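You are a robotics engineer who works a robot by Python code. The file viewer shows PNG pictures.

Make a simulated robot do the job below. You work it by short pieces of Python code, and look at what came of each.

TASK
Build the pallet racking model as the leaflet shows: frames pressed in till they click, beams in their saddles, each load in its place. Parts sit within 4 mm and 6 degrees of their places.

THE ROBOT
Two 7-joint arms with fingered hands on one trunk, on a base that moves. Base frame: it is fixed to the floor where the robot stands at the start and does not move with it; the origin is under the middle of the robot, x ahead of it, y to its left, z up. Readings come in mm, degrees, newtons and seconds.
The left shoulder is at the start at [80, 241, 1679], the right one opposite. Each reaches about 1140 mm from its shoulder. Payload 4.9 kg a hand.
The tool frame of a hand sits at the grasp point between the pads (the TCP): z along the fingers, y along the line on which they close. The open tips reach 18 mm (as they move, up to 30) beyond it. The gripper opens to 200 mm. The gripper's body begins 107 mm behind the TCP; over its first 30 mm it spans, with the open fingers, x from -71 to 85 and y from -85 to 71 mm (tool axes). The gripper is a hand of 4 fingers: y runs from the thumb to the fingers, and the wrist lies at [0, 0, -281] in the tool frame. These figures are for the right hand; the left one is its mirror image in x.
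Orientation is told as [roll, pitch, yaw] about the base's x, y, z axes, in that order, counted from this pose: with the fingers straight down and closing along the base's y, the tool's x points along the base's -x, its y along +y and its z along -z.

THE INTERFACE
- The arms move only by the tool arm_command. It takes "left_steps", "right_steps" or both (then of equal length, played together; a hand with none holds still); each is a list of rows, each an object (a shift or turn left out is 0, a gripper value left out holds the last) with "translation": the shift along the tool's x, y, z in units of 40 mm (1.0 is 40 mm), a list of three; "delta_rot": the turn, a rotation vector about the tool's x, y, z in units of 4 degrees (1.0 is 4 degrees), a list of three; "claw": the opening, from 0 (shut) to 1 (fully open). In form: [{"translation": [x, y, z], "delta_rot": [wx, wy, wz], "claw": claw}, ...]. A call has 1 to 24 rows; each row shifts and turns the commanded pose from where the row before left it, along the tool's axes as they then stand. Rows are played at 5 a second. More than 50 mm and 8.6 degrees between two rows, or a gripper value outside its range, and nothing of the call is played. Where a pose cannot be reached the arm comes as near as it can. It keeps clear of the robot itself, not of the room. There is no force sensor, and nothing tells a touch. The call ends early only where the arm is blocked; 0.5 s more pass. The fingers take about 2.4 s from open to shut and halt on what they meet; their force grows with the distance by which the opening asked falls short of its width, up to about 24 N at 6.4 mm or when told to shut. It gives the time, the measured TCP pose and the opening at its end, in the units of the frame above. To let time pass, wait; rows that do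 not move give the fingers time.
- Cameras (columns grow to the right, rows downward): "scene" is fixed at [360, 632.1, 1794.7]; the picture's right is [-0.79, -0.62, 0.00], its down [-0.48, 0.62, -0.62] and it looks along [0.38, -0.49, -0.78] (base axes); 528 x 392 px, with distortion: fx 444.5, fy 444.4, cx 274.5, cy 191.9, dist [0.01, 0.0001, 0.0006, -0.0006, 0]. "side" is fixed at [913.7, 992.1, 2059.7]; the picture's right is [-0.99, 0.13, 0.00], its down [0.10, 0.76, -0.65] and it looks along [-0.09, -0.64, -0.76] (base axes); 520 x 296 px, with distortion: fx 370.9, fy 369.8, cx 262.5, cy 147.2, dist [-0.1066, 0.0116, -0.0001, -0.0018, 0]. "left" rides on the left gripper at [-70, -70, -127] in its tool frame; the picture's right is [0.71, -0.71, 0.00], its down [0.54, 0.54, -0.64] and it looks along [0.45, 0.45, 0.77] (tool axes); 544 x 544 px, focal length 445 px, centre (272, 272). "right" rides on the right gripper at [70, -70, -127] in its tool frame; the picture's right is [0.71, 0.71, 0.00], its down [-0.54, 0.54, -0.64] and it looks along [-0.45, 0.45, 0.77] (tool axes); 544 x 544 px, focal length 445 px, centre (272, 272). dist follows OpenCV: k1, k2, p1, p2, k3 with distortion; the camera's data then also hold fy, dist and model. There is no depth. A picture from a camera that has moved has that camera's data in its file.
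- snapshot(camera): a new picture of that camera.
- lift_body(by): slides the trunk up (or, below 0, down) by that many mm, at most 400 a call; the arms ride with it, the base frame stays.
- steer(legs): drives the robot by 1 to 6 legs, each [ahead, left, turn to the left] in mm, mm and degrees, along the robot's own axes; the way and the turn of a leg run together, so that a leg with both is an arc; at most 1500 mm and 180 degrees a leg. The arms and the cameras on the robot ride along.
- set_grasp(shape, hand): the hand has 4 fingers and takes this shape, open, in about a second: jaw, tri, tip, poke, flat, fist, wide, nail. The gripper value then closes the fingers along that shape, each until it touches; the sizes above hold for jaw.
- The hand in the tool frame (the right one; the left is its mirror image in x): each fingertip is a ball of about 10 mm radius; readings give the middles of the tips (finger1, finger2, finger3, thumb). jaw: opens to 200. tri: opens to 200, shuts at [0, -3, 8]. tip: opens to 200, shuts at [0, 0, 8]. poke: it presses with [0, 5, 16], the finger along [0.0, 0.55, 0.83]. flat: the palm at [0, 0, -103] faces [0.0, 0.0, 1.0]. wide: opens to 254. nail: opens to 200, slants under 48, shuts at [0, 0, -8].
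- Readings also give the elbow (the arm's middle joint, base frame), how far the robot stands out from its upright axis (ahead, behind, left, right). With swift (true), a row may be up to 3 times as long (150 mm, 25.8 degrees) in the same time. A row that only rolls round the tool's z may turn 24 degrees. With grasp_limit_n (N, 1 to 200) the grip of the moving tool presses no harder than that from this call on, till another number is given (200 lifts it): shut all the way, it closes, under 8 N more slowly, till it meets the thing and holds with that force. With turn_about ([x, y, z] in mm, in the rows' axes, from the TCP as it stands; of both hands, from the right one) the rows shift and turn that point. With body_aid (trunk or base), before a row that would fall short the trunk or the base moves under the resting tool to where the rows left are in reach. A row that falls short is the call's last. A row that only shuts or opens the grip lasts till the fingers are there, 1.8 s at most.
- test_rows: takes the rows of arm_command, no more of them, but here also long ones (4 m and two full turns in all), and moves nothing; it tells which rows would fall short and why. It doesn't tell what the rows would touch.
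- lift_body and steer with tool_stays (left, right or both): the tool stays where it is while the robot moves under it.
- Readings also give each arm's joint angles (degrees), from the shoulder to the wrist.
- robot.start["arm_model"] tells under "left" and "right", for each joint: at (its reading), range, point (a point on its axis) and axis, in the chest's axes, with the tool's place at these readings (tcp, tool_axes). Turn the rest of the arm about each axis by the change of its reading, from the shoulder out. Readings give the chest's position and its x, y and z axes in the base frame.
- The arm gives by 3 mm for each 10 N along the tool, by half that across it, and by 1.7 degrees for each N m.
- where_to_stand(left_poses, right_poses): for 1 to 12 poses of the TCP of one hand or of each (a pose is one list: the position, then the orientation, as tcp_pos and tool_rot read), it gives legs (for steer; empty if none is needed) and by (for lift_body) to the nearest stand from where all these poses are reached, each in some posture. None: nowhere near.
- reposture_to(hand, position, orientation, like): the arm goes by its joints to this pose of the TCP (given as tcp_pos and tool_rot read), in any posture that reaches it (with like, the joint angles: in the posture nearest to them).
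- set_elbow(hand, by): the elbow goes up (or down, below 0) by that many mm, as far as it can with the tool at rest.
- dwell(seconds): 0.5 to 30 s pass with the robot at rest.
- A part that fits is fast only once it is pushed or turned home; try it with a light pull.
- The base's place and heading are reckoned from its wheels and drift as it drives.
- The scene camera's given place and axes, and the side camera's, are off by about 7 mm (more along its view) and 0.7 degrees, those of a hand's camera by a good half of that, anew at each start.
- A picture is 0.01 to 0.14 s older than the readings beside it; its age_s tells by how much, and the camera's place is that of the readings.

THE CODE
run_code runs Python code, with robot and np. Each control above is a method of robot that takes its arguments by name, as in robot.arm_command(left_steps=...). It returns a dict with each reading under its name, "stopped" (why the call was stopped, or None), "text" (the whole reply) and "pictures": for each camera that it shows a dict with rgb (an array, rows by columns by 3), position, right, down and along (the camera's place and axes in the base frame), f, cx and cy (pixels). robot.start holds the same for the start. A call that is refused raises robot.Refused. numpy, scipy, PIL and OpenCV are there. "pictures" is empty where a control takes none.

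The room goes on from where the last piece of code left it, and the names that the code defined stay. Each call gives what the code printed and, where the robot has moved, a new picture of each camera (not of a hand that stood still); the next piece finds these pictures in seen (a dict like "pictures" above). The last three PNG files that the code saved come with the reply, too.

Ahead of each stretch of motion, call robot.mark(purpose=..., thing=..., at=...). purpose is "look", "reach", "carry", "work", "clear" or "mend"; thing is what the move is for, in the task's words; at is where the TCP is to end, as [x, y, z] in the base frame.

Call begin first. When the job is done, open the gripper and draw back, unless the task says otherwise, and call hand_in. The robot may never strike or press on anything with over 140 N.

Request:
begin()

```text
The code runs in /workdir/runs/start0.
time: 0.0
left_tcp_pos: [587.8, 655.3, 1104.3]
left_tool_rot: [0.0, 0.1, 0.0]
left_grip_width: 199.8
left_shape: jaw
left_fingertips: [[-110.7, 0.3, 8.0], [0.3, 109.6, 7.6], [110.2, -0.1, 7.7], [-0.3, -109.9, 8.2]]
left_joint angles: [73.5, 37.7, -55.5, 79.8, 31.0, -101.4, 72.5]
left_elbow: [195.6, 509.6, 1339.0]
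right_tcp_pos: [630.9, -247.4, 1052.3]
right_tool_rot: [-0.1, 0.1, -0.1]
right_grip_width: 199.9
right_shape: jaw
right_fingertips: [[109.1, -0.5, 7.6], [0.5, 108.5, 7.7], [-109.3, -0.2, 7.9], [-0.2, -109.6, 8.2]]
right_joint angles: [44.7, 77.9, -123.7, 94.6, 72.5, -58.3, -31.3]
right_elbow: [415.0, -521.9, 1564.1]
trunk travel left (down, up): [-697.0, 143.0]
robot x, y, heading: [1.4, -1.2, -0.2]
stands out: [751.0, 300.0, 777.0, 608.0]
chest position: [6.5, 1.5, 1678.6]
chest axes: [[1.0, 0.0, -0.0042], [0.0, 1.0, -0.0008], [0.0042, 0.0008, 1.0]]
at 0 s; pictures: scene, right, left, side
```

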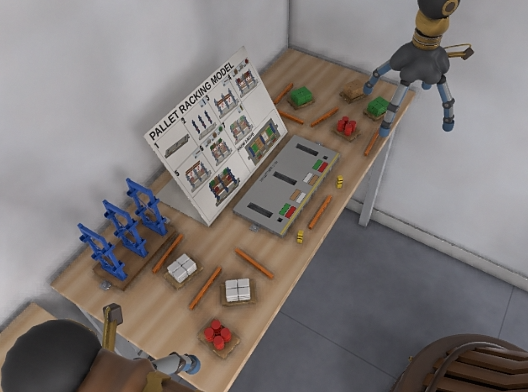

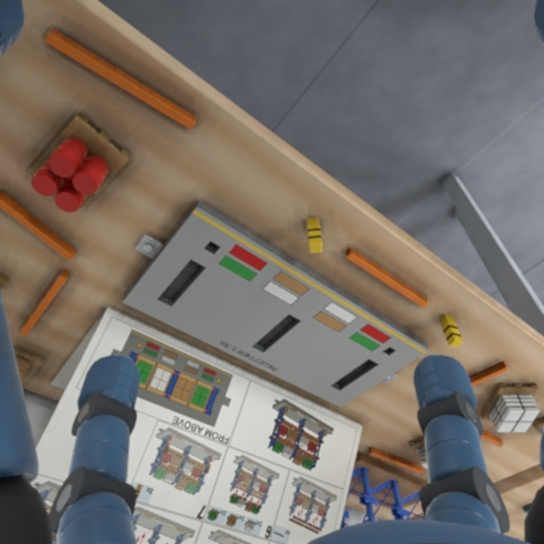

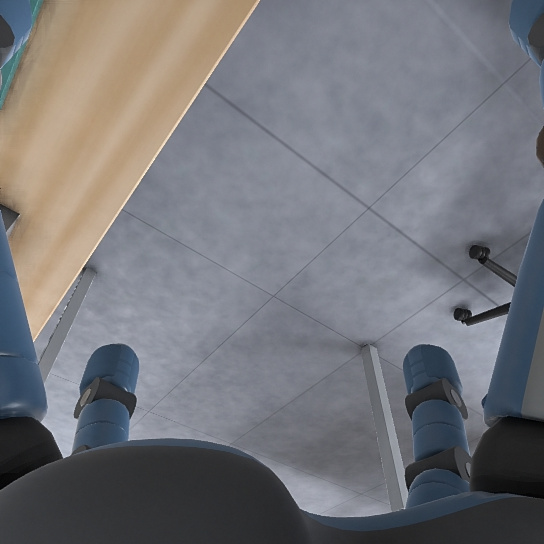

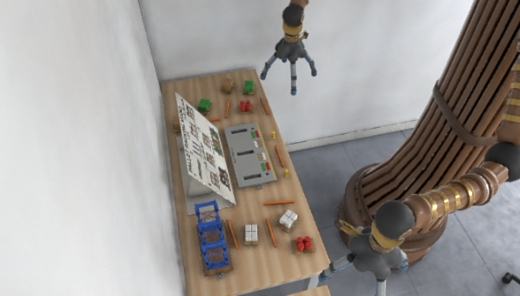

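```python
import numpy as np, cv2, json
from PIL import Image
print(robot.start.keys())
for k,v in robot.start['pictures'].items():
    print(k, {a:(b if a!='rgb' else b.shape) for a,b in v.items()})
print(json.dumps(robot.start['arm_model'],default=str))
def crop(img,x0,y0,x1,y1,s,name,rot=0):
    c=img[y0:y1,x0:x1]
    c=cv2.resize(c,None,fx=s,fy=s,interpolation=cv2.INTER_CUBIC)
    if rot: c=np.rot90(c,rot)
    Image.fromarray(np.ascontiguousarray(c)).save(name)
P=robot.start['pictures']
crop(P['scene']['rgb'],130,35,300,235,6,'a.png')
crop(P['right']['rgb'],20,290,380,544,4,'b.png',2)
crop(P['scene']['rgb'],40,30,430,392,3,'c.png')
```

```text
dict_keys(['stopped', 'text', 'time', 'left_tcp_pos', 'left_tool_rot', 'left_grip_width', 'left_shape', 'left_fingertips', 'left_joint angles', 'left_elbow', 'right_tcp_pos', 'right_tool_rot', 'right_grip_width', 'right_shape', 'right_fingertips', 'right_joint angles', 'right_elbow', 'trunk travel left (down, up)', 'robot x, y, heading', 'stands out', 'chest position', 'chest axes', 'pictures', 'arm_model'])
scene {'position': array([ 360. ,  632.1, 1794.7]), 'right': array([-0.7869, -0.617 ,  0.    ]), 'down': array([-0.4825,  0.6154, -0.6233]), 'along': array([ 0.3846, -0.4905, -0.782 ]), 'f': 444.5, 'cx': 274.5, 'cy': 191.9, 'fy': 444.4, 'dist': array([ 0.01  ,  0.0001,  0.0006, -0.0006,  0.    ]), 'model': 'radial', 'age_s': 0.068, 'rgb': (392, 528, 3)}
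right {'position': array([ 562. , -315.2, 1180. ]), 'right': array([-7.073e-01,  7.069e-01, -3.000e-04]), 'down': array([0.542 , 0.5424, 0.6419]), 'along': array([ 0.454 ,  0.4538, -0.7668]), 'f': 445.2, 'cx': 272.0, 'cy': 272.0, 'age_s': 0.027, 'rgb': (544, 544, 3)}
left {'position': array([ 657.8,  587.7, 1230.6]), 'right': array([-7.077e-01, -7.065e-01,  2.000e-04]), 'down': array([-0.5404,  0.5415,  0.644 ]), 'along': array([-0.4551,  0.4557, -0.765 ]), 'f': 445.2, 'cx': 272.0, 'cy': 272.0, 'age_s': 0.031, 'rgb': (544, 544, 3)}
side {'position': array([ 913.7,  992.1, 2059.7]), 'right': array([-0.9912,  0.1322,  0.    ]), 'down': array([ 0.1007,  0.7551, -0.6479]), 'along': array([-0.0856, -0.6422, -0.7618]), 'f': 370.9, 'cx': 262.5, 'cy': 147.2, 'fy': 369.8, 'dist': array([-1.066e-01,  1.160e-02, -1.000e-04, -1.800e-03,  0.000e+00]), 'model': 'radial', 'age_s': 0.069, 'rgb': (296, 520, 3)}
{"left": {"at": [73.47, 37.72, -55.53, 79.82, 31.04, -101.42, 72.49], "range": [[-107.0, 107.0], [-66.0, 124.0], [-147.0, 147.0], [2.0, 147.0], [-164.0, 164.0], [-115.0, 115.0], [-172.0, 172.0]], "point": [[72.5, 239.5, 111.0], [73.0, 239.6, 0.7], [96.8, 318.3, -105.3], [190.2, 510.2, -338.0], [314.0, 571.6, -345.7], [576.0, 654.4, -288.1], [576.5, 654.5, -358.1]], "axis": [[-0.0042, -0.0008, 1.0], [0.9587, -0.2846, 0.0038], [-0.1774, -0.5871, 0.7898], [0.3591, -0.7858, -0.5035], [-0.9332, -0.295, -0.2052], [0.3012, -0.9536, 0.0013], [-0.0073, -0.0009, 1.0]], "slides": [false, false, false, false, false, false, false], "tcp": [578.0, 654.7, -568.8], "tool_axes": [[-1.0, -0.0003, -0.0073], [-0.0003, 1.0, 0.0009], [0.0073, 0.0009, -1.0]]}, "right": {"at": [44.69, 77.92, -123.74, 94.59, 72.54, -58.27, -31.34], "range": [[-107.0, 107.0], [-66.0, 124.0], [-147.0, 147.0], [2.0, 147.0],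 [-164.0, 164.0], [-115.0, 115.0], [-172.0, 172.0]], "point": [[72.5, -242.4, 110.6], [73.0, -242.3, 0.3], [166.4, -334.6, -27.5], [405.1, -521.9, -114.7], [494.6, -452.1, -194.0], [620.0, -248.2, -340.6], [620.6, -248.2, -410.6]], "axis": [[0.0042, 0.0008, -1.0], [-0.7032, -0.711, -0.0035], [0.6961, -0.6875, -0.207], [0.511, 0.2719, 0.8155], [0.447, 0.7263, -0.5222], [0.8537, -0.5207, 0.0066], [0.0079, 0.0003, -1.0]], "slides": [false, false, false, false, false, false, false], "tcp": [622.3, -248.1, -621.3], "tool_axes": [[-1.0, 0.0006, -0.0079], [0.0006, 1.0, 0.0003], [0.0079, 0.0003, -1.0]]}}
at 0 s; pictures: a.png, b.png, c.png
```

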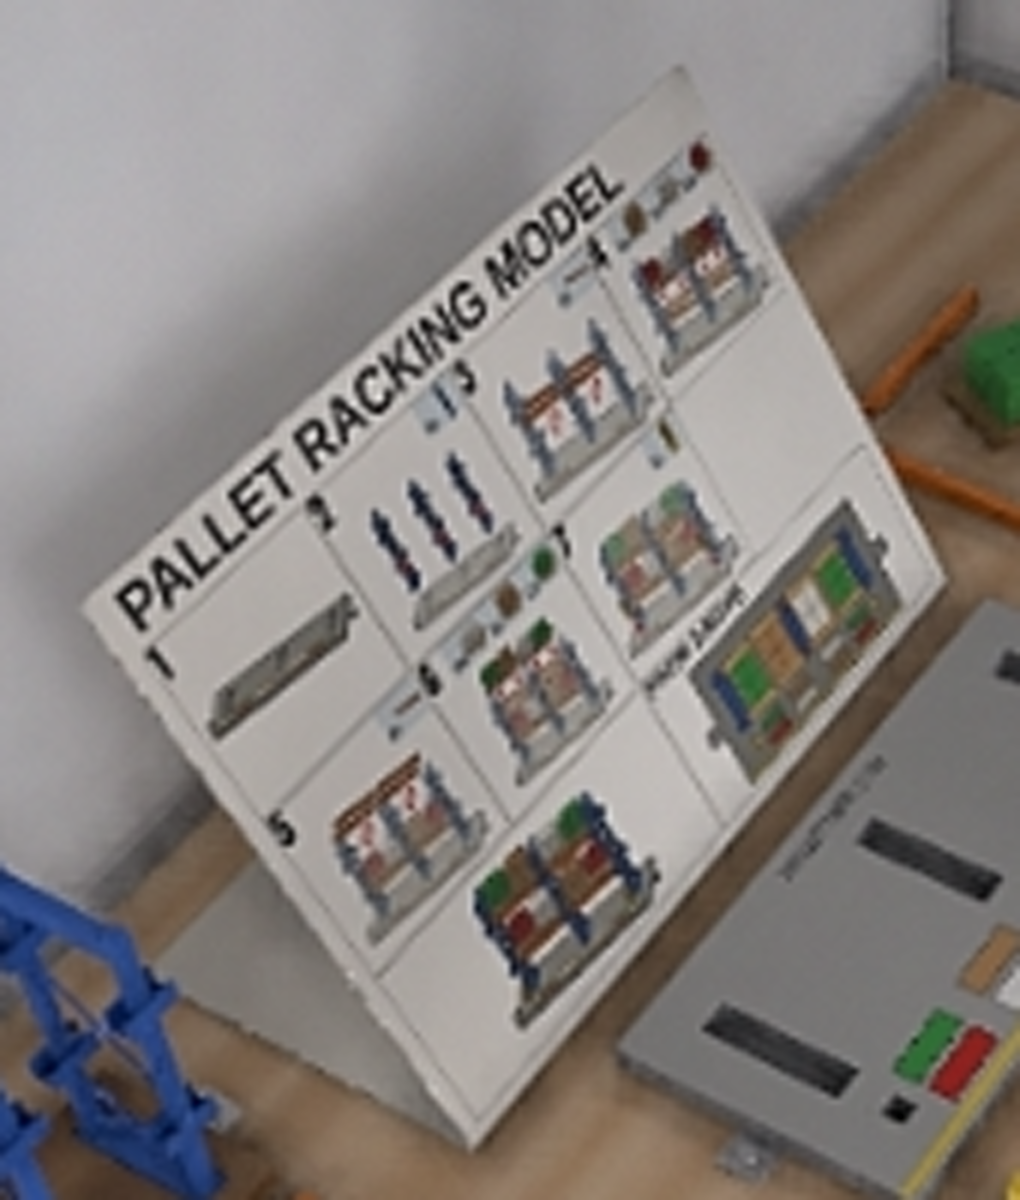

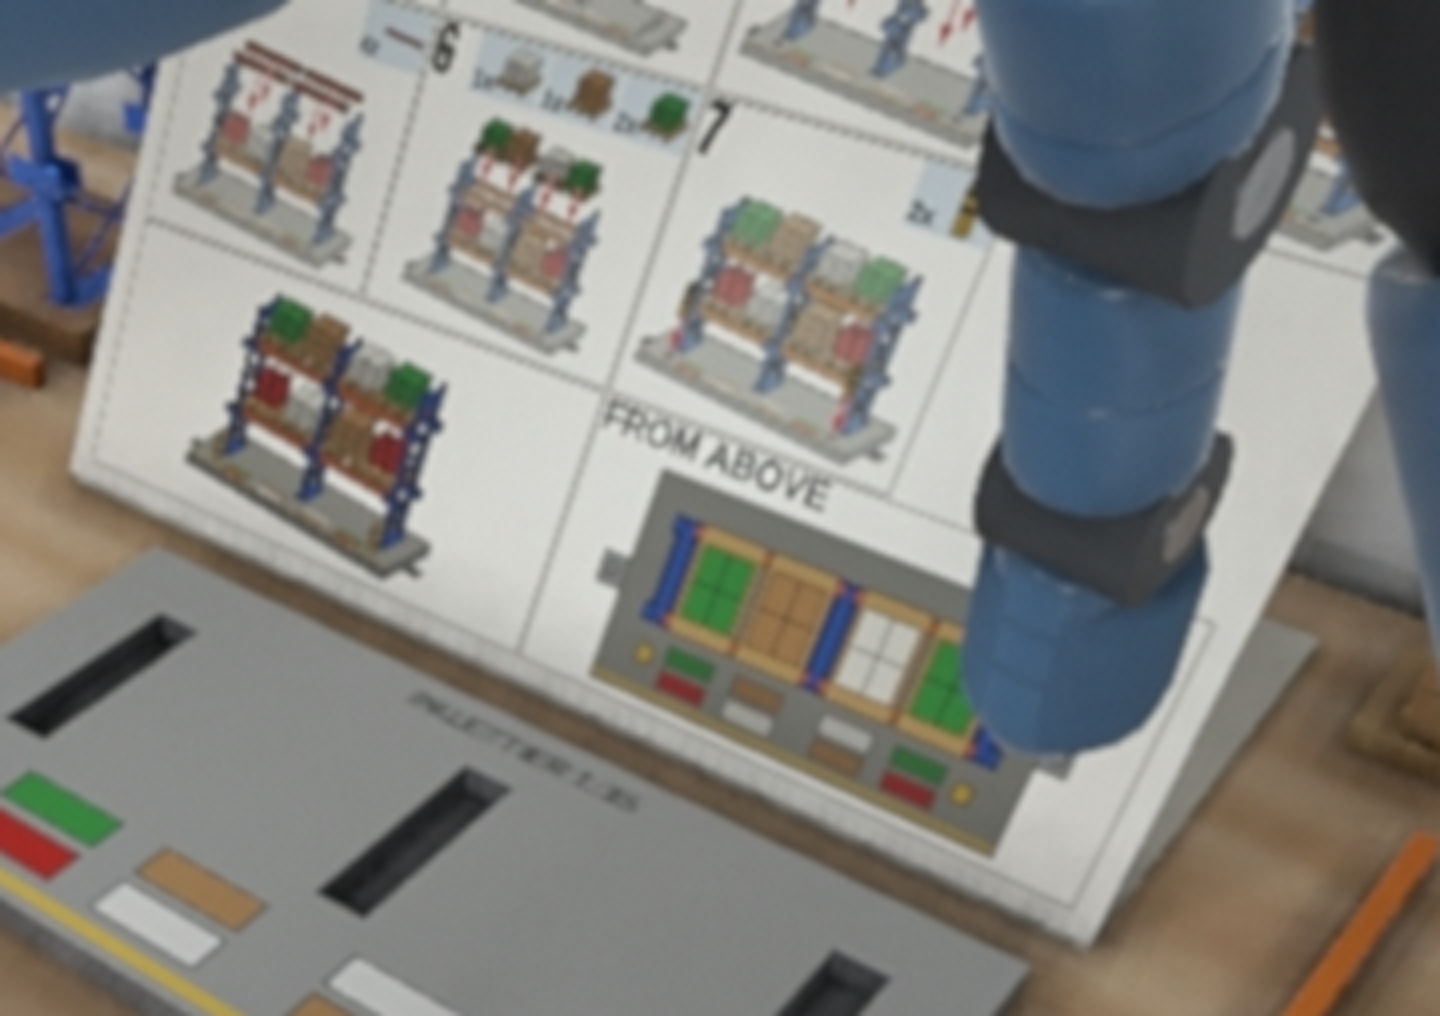

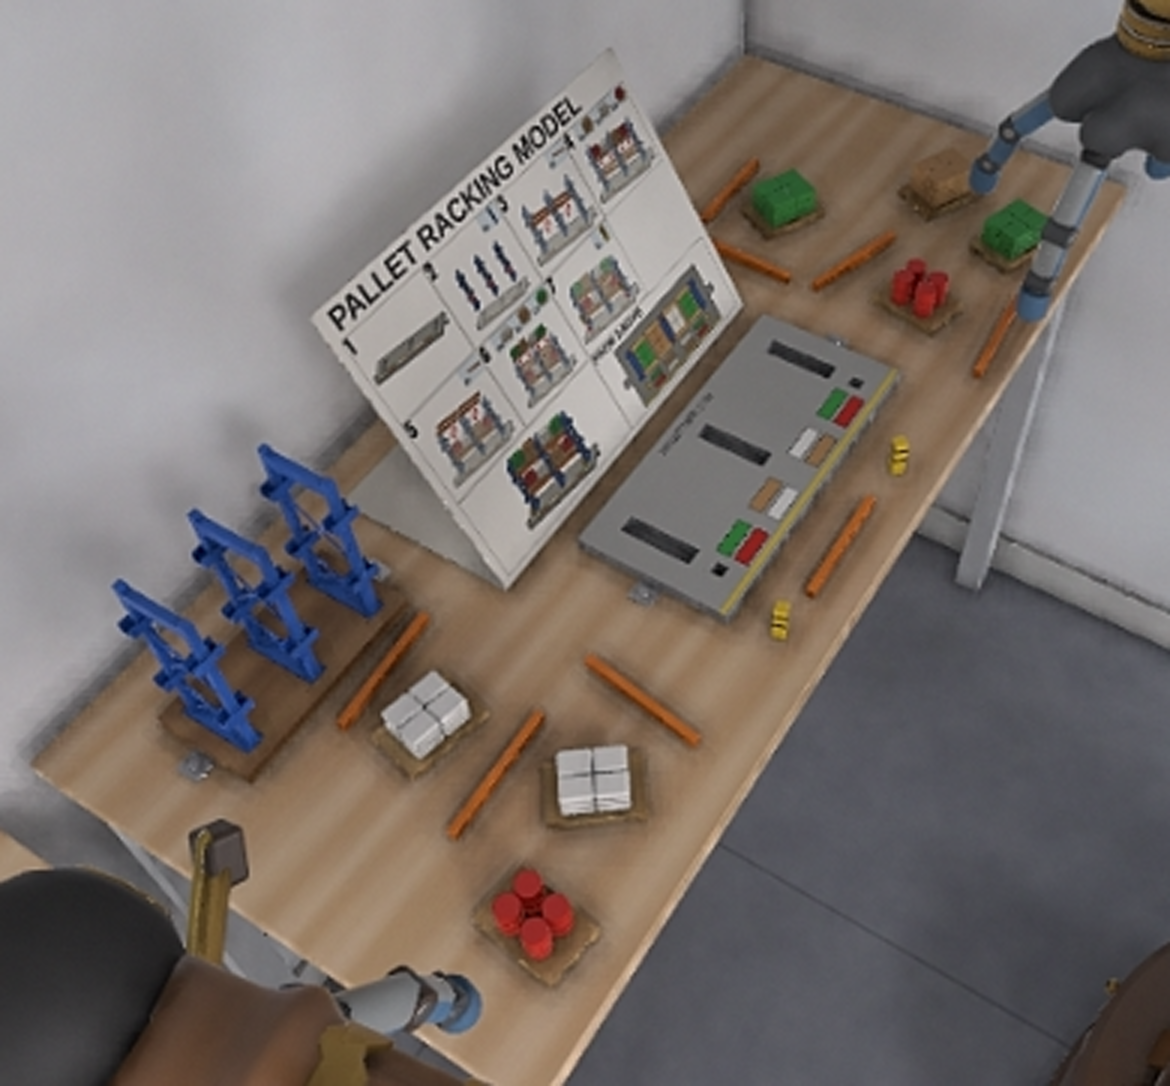

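```python
from scipy.spatial.transform import Rotation as Rot
from scipy.optimize import least_squares
def camK(c):
    K=np.array([[c['f'],0,c['cx']],[0,c.get('fy',c['f']),c['cy']],[0,0,1.]])
    d=np.array(c.get('dist',np.zeros(5)),float)
    R=np.array([c['right'],c['down'],c['along']],float)
    U,_,Vt=np.linalg.svd(R); R=U@Vt
    return K,d,R,np.array(c['position'],float)
def ray(c,uv):
    K,d,R,p=camK(c)
    x=cv2.undistortPoints(np.array(uv,float).reshape(-1,1,2),K,d).reshape(-1,2)
    v=np.c_[x,np.ones(len(x))]@R
    return p,v/np.linalg.norm(v,axis=1,keepdims=True)
def proj(c,X):
    K,d,R,p=camK(c)
    X=np.array(X,float).reshape(-1,3)
    Y=(X-p)@R.T
    uv,_=cv2.projectPoints(Y,np.zeros(3),np.zeros(3),K,d)
    return uv.reshape(-1,2)
def onz(c,uv,z):
    p,v=ray(c,uv)
    return p+v*((z-p[2])/v[:,2])[:,None]
def tri(obs):
    A=np.zeros((3,3));b=np.zeros(3);L=[]
    for c,uv in obs:
        p,v=ray(c,uv);v=v[0]
        M=np.eye(3)-np.outer(v,v);A+=M;b+=M@p;L.append((M,p))
    X=np.linalg.solve(A,b)
    return X,[round(float(np.linalg.norm(M@(X-p))),1) for M,p in L]
def gcrop(img,x0,y0,x1,y1,s,name,step=10,pts=None):
    x0=max(0,int(x0));y0=max(0,int(y0));x1=min(img.shape[1],int(x1));y1=min(img.shape[0],int(y1))
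    c=cv2.resize(img[y0:y1,x0:x1],None,fx=s,fy=s,interpolation=cv2.INTER_CUBIC).copy()
    for x in range((x0//step+1)*step,x1,step):
        X=int((x-x0+.5)*s); cv2.line(c,(X,0),(X,8),(255,255,0),1); cv2.putText(c,str(x),(X-12,20),0,0.38,(255,255,0),1)
    for y in range((y0//step+1)*step,y1,step):
        Y=int((y-y0+.5)*s); cv2.line(c,(0,Y),(8,Y),(255,255,0),1); cv2.putText(c,str(y),(10,Y+4),0,0.38,(255,255,0),1)
    if pts is not None:
        for u,v in np.array(pts).reshape(-1,2):
            cv2.drawMarker(c,(int(round((u-x0+.5)*s-.5)),int(round((v-y0+.5)*s-.5))),(0,255,255),cv2.MARKER_CROSS,9,1)
    Image.fromarray(c).save(name)
gcrop(P['side']['rgb'],150,55,340,296,6,'a.png')
gcrop(P['right']['rgb'],0,0,544,544,2.5,'b.png',20)
gcrop(P['scene']['rgb'],60,165,200,305,9,'c.png')
```

```text
at 0 s; pictures: a.png, b.png, c.png
```

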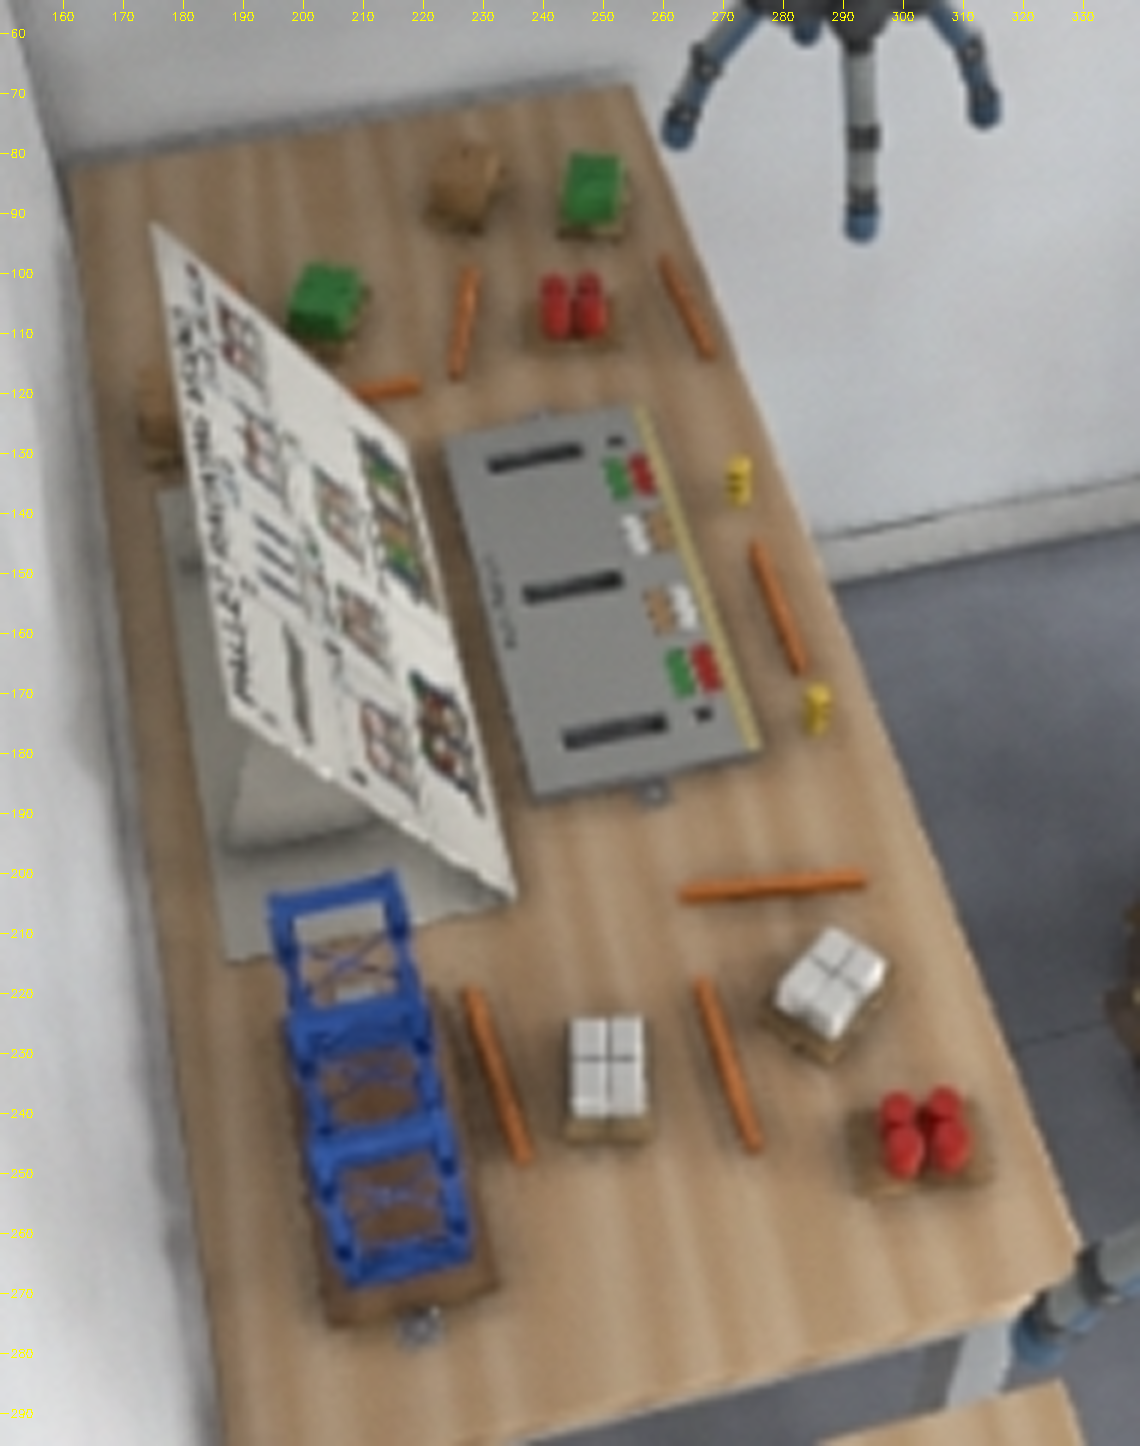

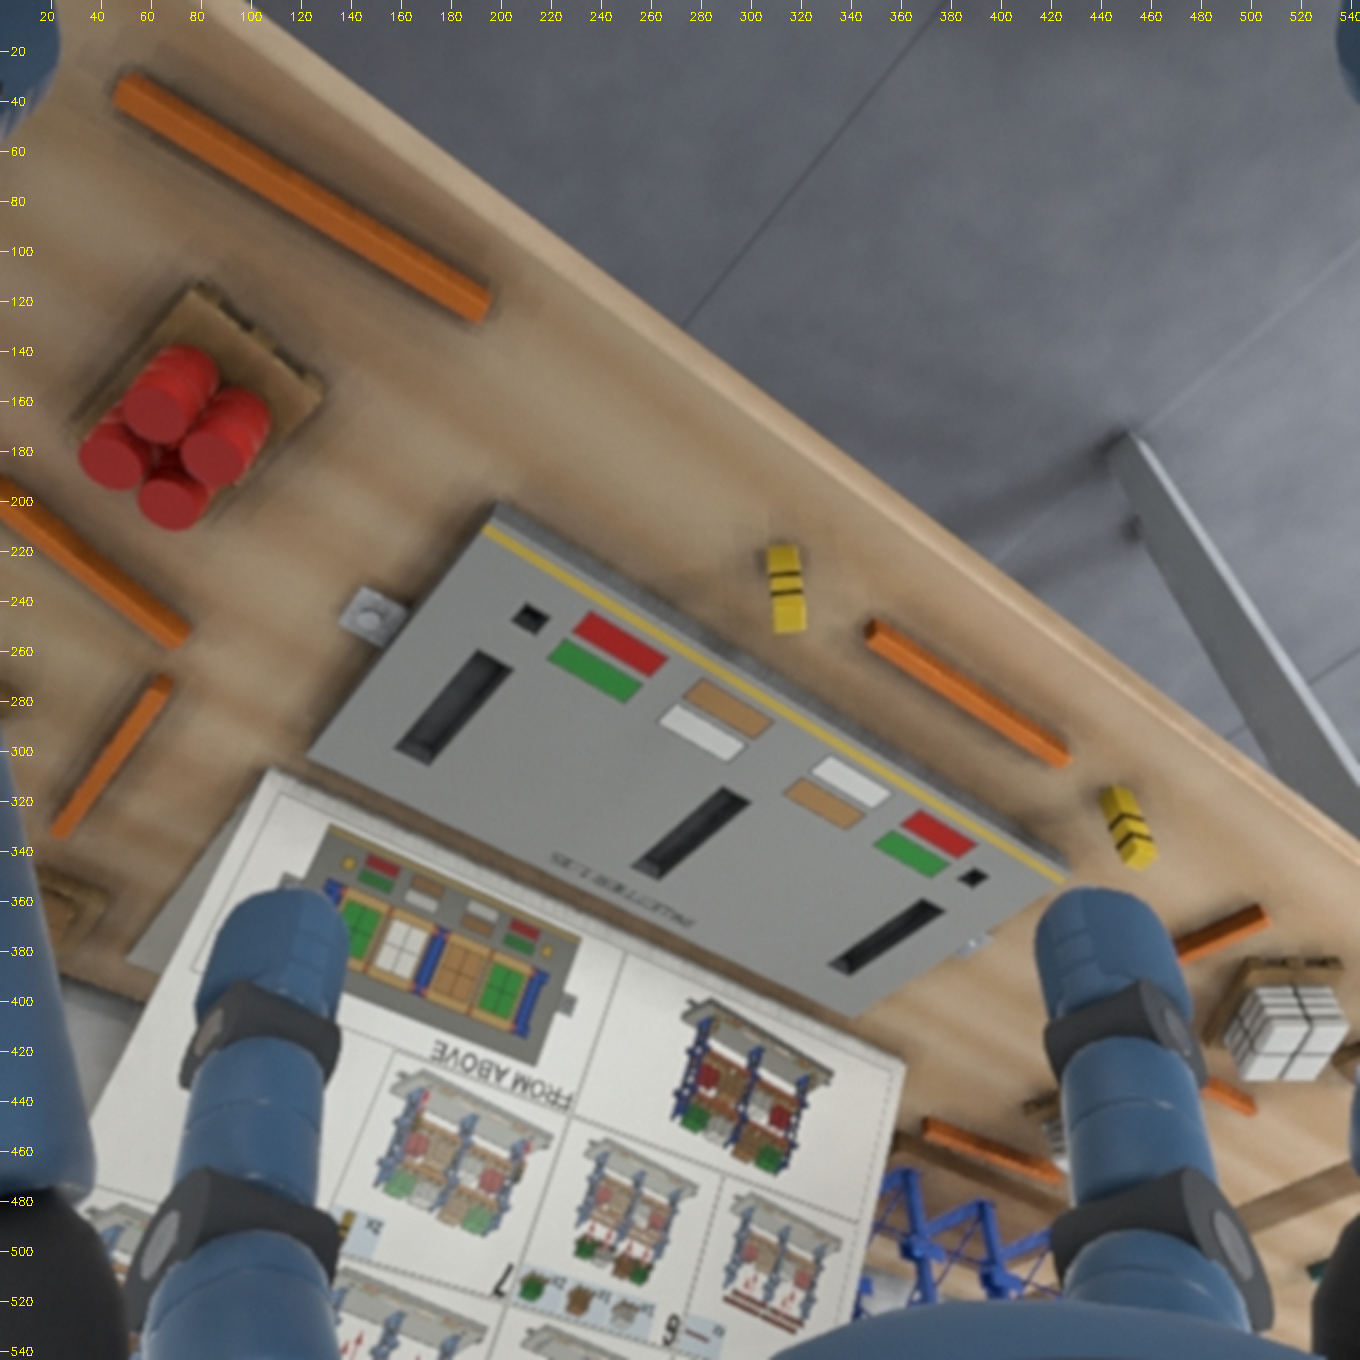

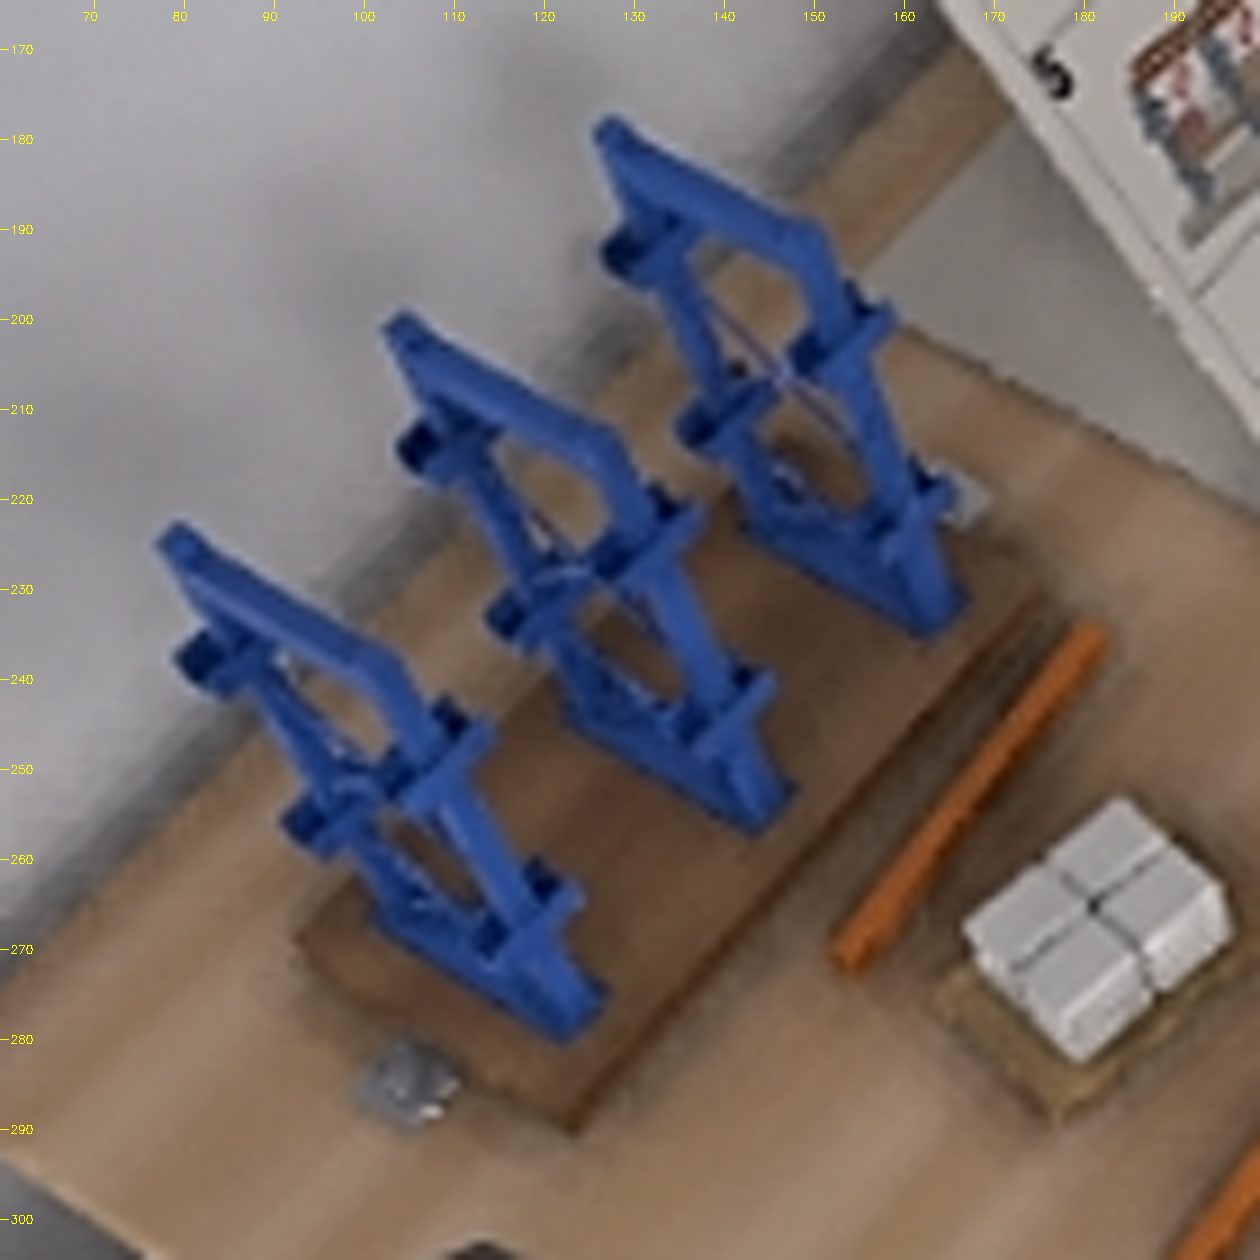

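```python
gcrop(P['scene']['rgb'],225,125,360,250,9,'a.png')
gcrop(P['right']['rgb'],120,190,300,370,7,'b.png')
gcrop(P['right']['rgb'],270,240,470,420,7,'c.png')
```

```text
at 0 s; pictures: a.png, b.png, c.png
```

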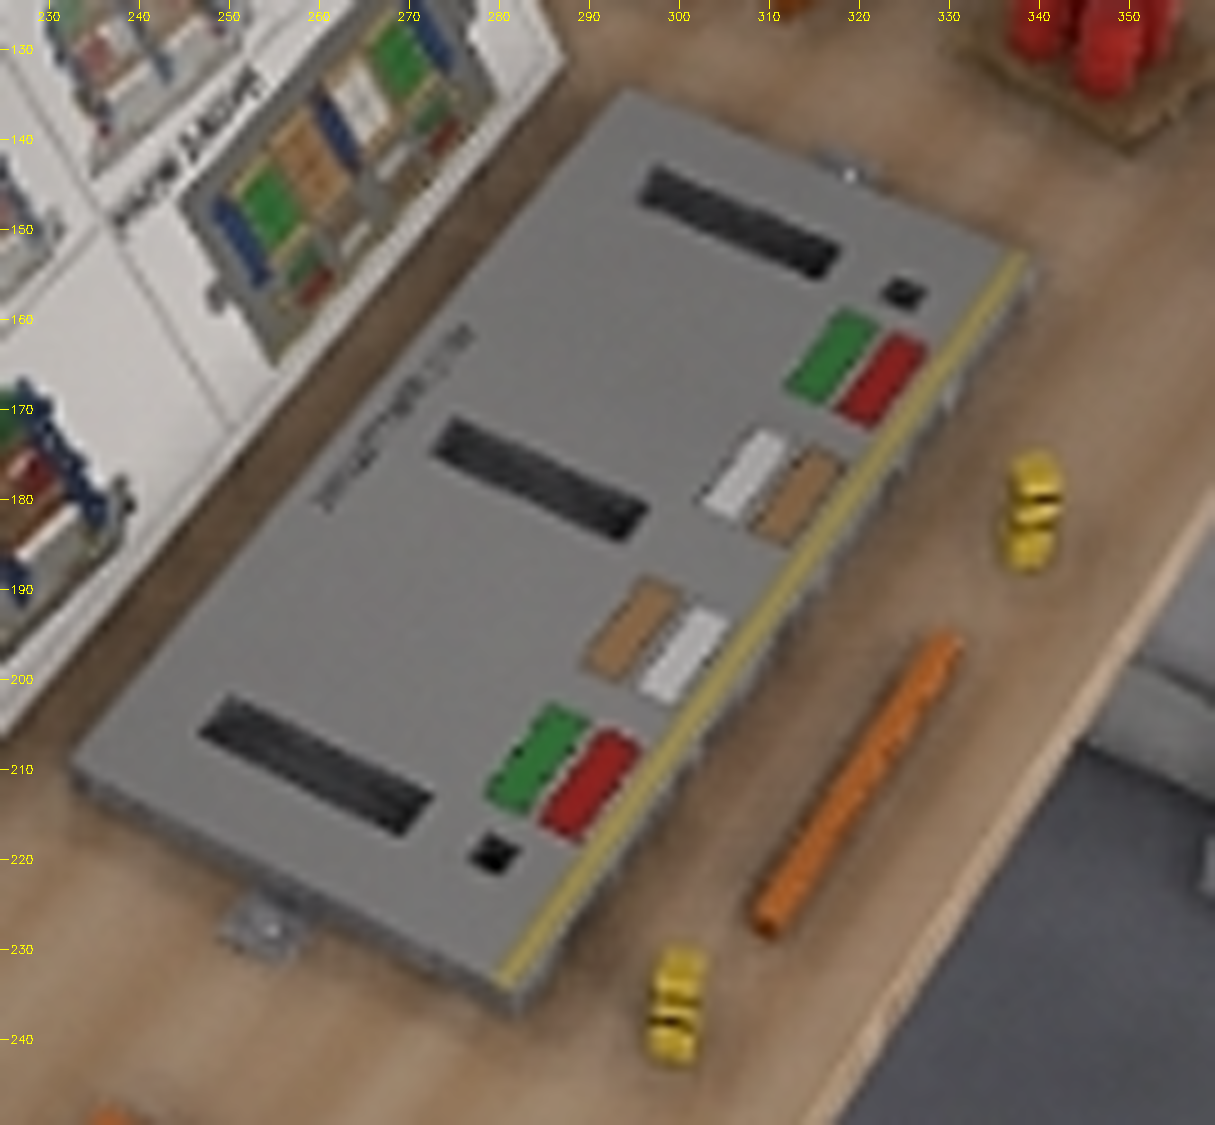

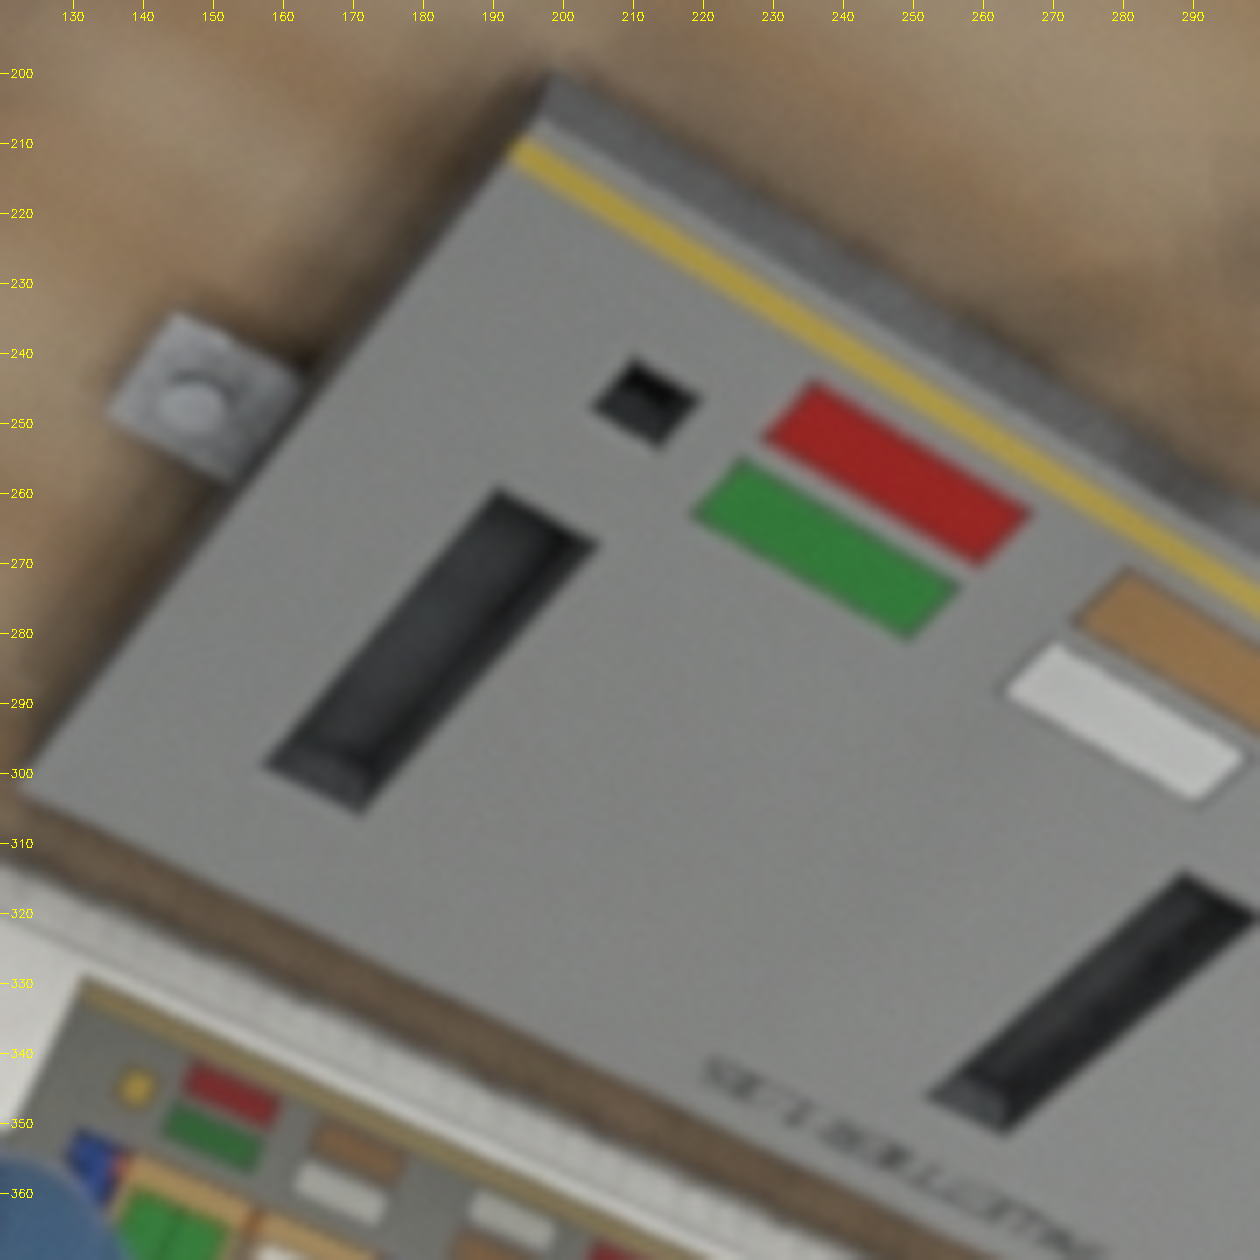

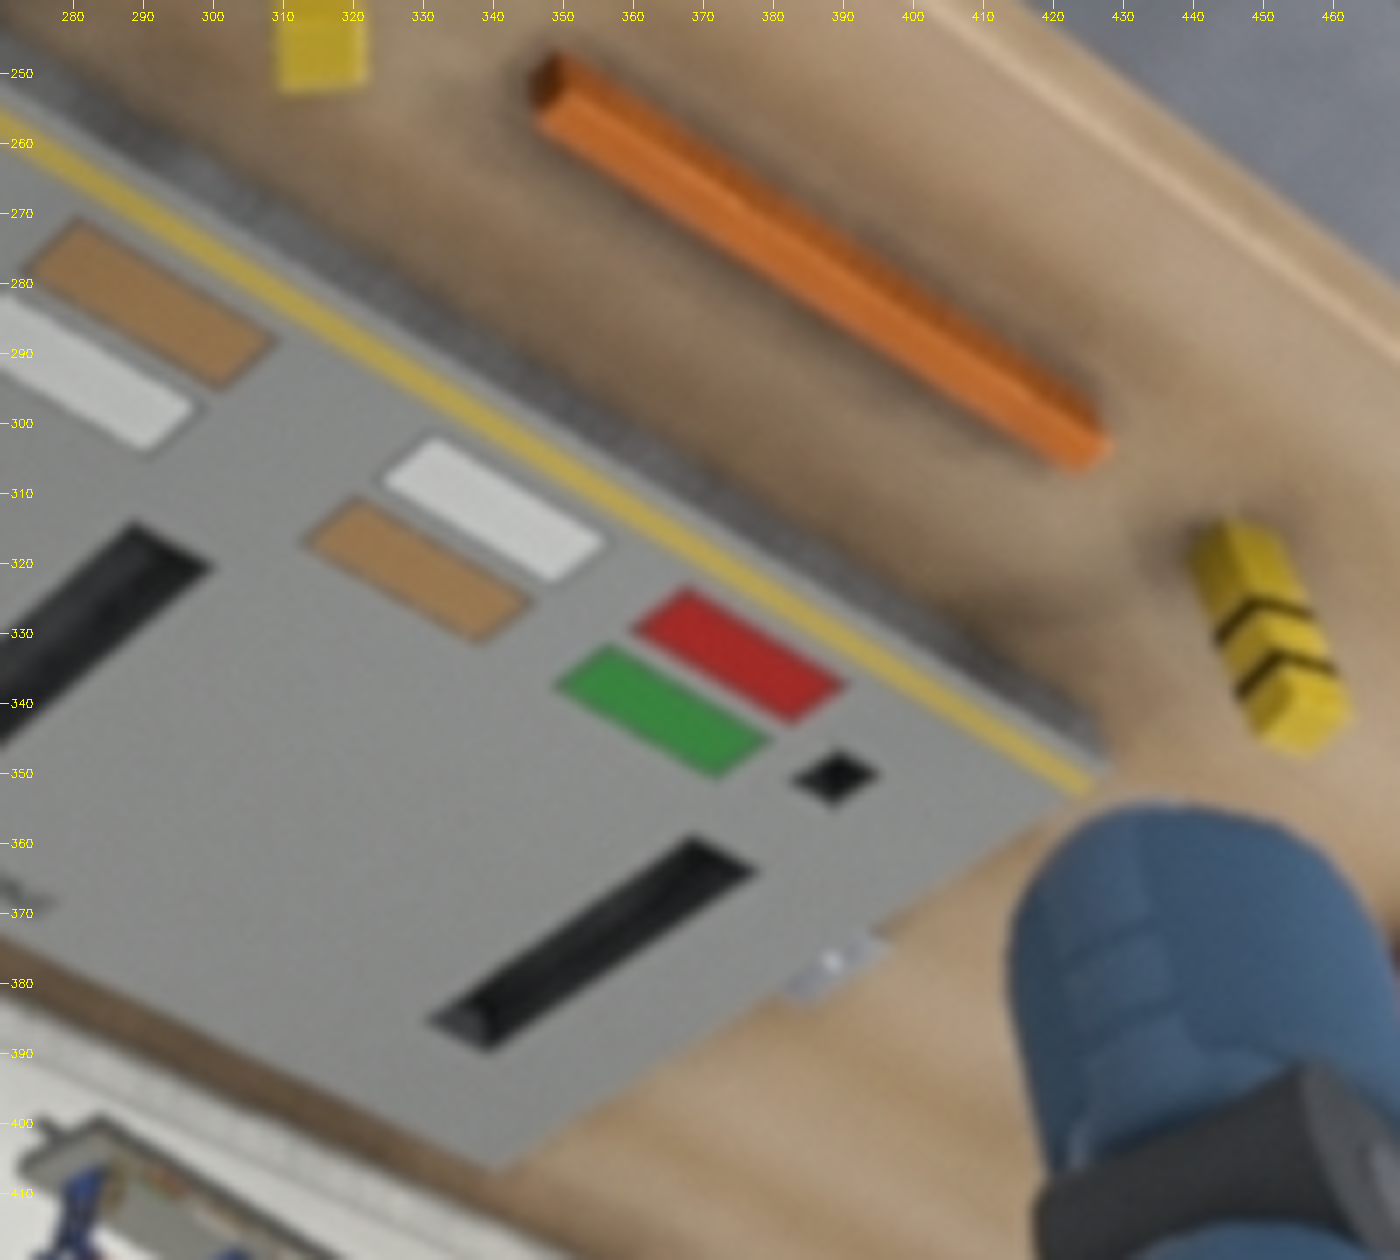

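```python
def blob(img,uv,r=14,bg=None,s=4):
    # subpixel centroid of a flat colour patch near uv
    u,v=uv; x0=max(0,int(u-r));y0=max(0,int(v-r))
    c=cv2.resize(img[y0:int(v+r)+1,x0:int(u+r)+1].astype(np.float32),None,fx=s,fy=s,interpolation=cv2.INTER_CUBIC)
    U=int((u-x0+.5)*s);V=int((v-y0+.5)*s)
    col=c[V-2:V+3,U-2:U+3].reshape(-1,3).mean(0)
    if bg is None: bg=np.array([125,125,125.])
    d=col-bg
    t=((c-bg)@d)/(d@d)
    res=np.linalg.norm(c-bg-t[...,None]*d,axis=2)
    m=((t>.5)&(res<0.45*np.linalg.norm(d))).astype(np.uint8)
    n,l=cv2.connectedComponents(m,connectivity=4)
    ys,xs=np.nonzero(l==l[V,U])
    return np.array([x0+(xs.mean()+.5)/s-.5,y0+(ys.mean()+.5)/s-.5])
def Z(X,Y,x0,y0,s): return np.array([x0+X/s-.5,y0+Y/s-.5])
sc=lambda X,Y:Z(X,Y,225,125,9)
sd=lambda X,Y:Z(X,Y,150,55,6)
rb=lambda X,Y:Z(X,Y,120,190,7)
rc=lambda X,Y:Z(X,Y,270,240,7)
F={'holeR':(sc(903,294),sd(616,441),rb(647,403)),
'holeL':(sc(494,854),sd(703,714),rc(835,778)),
'redR':(sc(881,380),sd(642,476),rb(897,474)),
'greenR':(sc(833,358),sd(617,479),rb(826,548)),
'redL':(sc(589,784),sd(706,668),rc(739,657)),
'greenL':(sc(537,758),sd(680,672),rc(662,712)),
'whiteR':(sc(743,474),sd(635,535),rb(1125,722)),
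'whiteL':(sc(683,655),sd(683,608),rc(493,510)),
'slotR':(sc(740,224),sd(535,458),rb(432,655)),
'slotM':(sc(540,481),sd(573,587),rb(1095,1005)),
'slotL':(sc(316,766),sd(615,732),rc(595,945))}
FO={}
for k,(a,b,c) in F.items():
    a=blob(P['scene']['rgb'],a,16,np.array([120,120,120.]));b=blob(P['side']['rgb'],b,12,np.array([140,140,138.]));c=blob(P['right']['rgb'],c,32,np.array([130,131,130.]))
    FO[k]=(a,b,c)
    X,e=tri([(P['scene'],a),(P['side'],b),(P['right'],c)])
    X2,e2=tri([(P['scene'],a),(P['right'],c)])
    X3,e3=tri([(P['side'],b),(P['right'],c)])
    print(k,X.round(1),e,X2.round(1),X3.round(1))
```

```text
holeR [ 800.9 -171.   821.6] [3.2, 5.6, 6.8] [ 796.  -170.   825.3] [ 801.5 -169.6  819.3]
holeL [769.8  89.8 818.9] [3.2, 5.7, 6.7] [765.7  89.2 822. ] [769.9  92.  817.2]
redR [ 786.9 -136.3  819.2] [4.0, 7.5, 7.6] [ 780.6 -135.4  824.1] [ 788.3 -134.1  816.7]
greenR [ 802.8 -133.9  821.4] [3.2, 4.5, 6.3] [ 798.9 -133.4  824.4] [ 802.9 -132.6  819.2]
redL [762.6  51.4 819.3] [2.6, 5.5, 6.6] [758.8  51.2 822. ] [762.7  53.1 817.8]
greenL [781.   53.8 819.3] [2.5, 5.4, 6.8] [777.2  53.8 821.7] [780.9  55.3 817.9]
whiteR [796.7 -76.4 820.3] [2.8, 5.6, 6.9] [792.4 -76.  823.2] [797.  -74.9 818.4]
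whiteL [769.8  -5.4 819.3] [3.1, 5.5, 6.6] [765.6  -5.7 822.5] [770.   -3.5 817.4]
slotR [ 862.7 -163.6  820.2] [4.2, 6.2, 7.7] [ 856.6 -162.5  824.5] [ 863.8 -161.7  817.5]
slotM [846.7 -33.1 819.7] [3.7, 6.0, 7.7] [841.7 -32.9 823. ] [847.1 -31.  817.5]
slotL [831.4  97.4 818.9] [3.5, 6.3, 8.0] [826.7  97.1 821.8] [831.5  99.6 817. ]
at 0 s; pictures: none, as the robot has not moved
```

```python
def ortho(c,x0,x1,y0,y1,z,s,name=None,step=50,pts=None):
    # picture: up = +x, left = +y
    xs=x1-(np.arange(int((x1-x0)*s))+.5)/s; ys=y1-(np.arange(int((y1-y0)*s))+.5)/s
    YY,XX=np.meshgrid(ys,xs)
    K,d,R,p=camK(c)
    Y=(np.c_[XX.ravel(),YY.ravel(),np.full(XX.size,z)]-p)@R.T
    bad=Y[:,2]<1
    x=Y[:,0]/Y[:,2];y=Y[:,1]/Y[:,2];r2=x*x+y*y
    k=1+d[0]*r2+d[1]*r2*r2
    xd=x*k+2*d[2]*x*y+d[3]*(r2+2*x*x);yd=y*k+d[2]*(r2+2*y*y)+2*d[3]*x*y
    u=K[0,0]*xd+K[0,2];v=K[1,1]*yd+K[1,2];u[bad]=-99
    im=cv2.remap(c['rgb'],u.reshape(XX.shape).astype(np.float32),v.reshape(XX.shape).astype(np.float32),cv2.INTER_CUBIC)
    if name:
        o=im.copy()
        for x in np.arange(np.ceil(x0/step)*step,x1,step):
            Yp=int((x1-x)*s);cv2.line(o,(0,Yp),(10,Yp),(255,255,0),1);cv2.putText(o,'%d'%x,(12,Yp+4),0,.4,(255,255,0),1)
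        for y in np.arange(np.ceil(y0/step)*step,y1,step):
            Xp=int((y1-y)*s);cv2.line(o,(Xp,0),(Xp,10),(255,255,0),1);cv2.putText(o,'%d'%y,(Xp-12,22),0,.4,(255,255,0),1)
        if pts is not None:
            for q in pts: cv2.drawMarker(o,(int(round((y1-q[1])*s-.5)),int(round((x1-q[0])*s-.5))),(0,255,255),cv2.MARKER_CROSS,9,1)
        Image.fromarray(o).save(name)
    return im
ortho(P['scene'],600,1250,-700,600,808,1.2,'a.png')
ortho(P['side'],600,1250,-700,600,808,1.2,'b.png')
ortho(P['right'],600,1250,-700,600,808,1.2,'c.png');
```

```text
at 0 s; pictures: a.png, b.png, c.png
```

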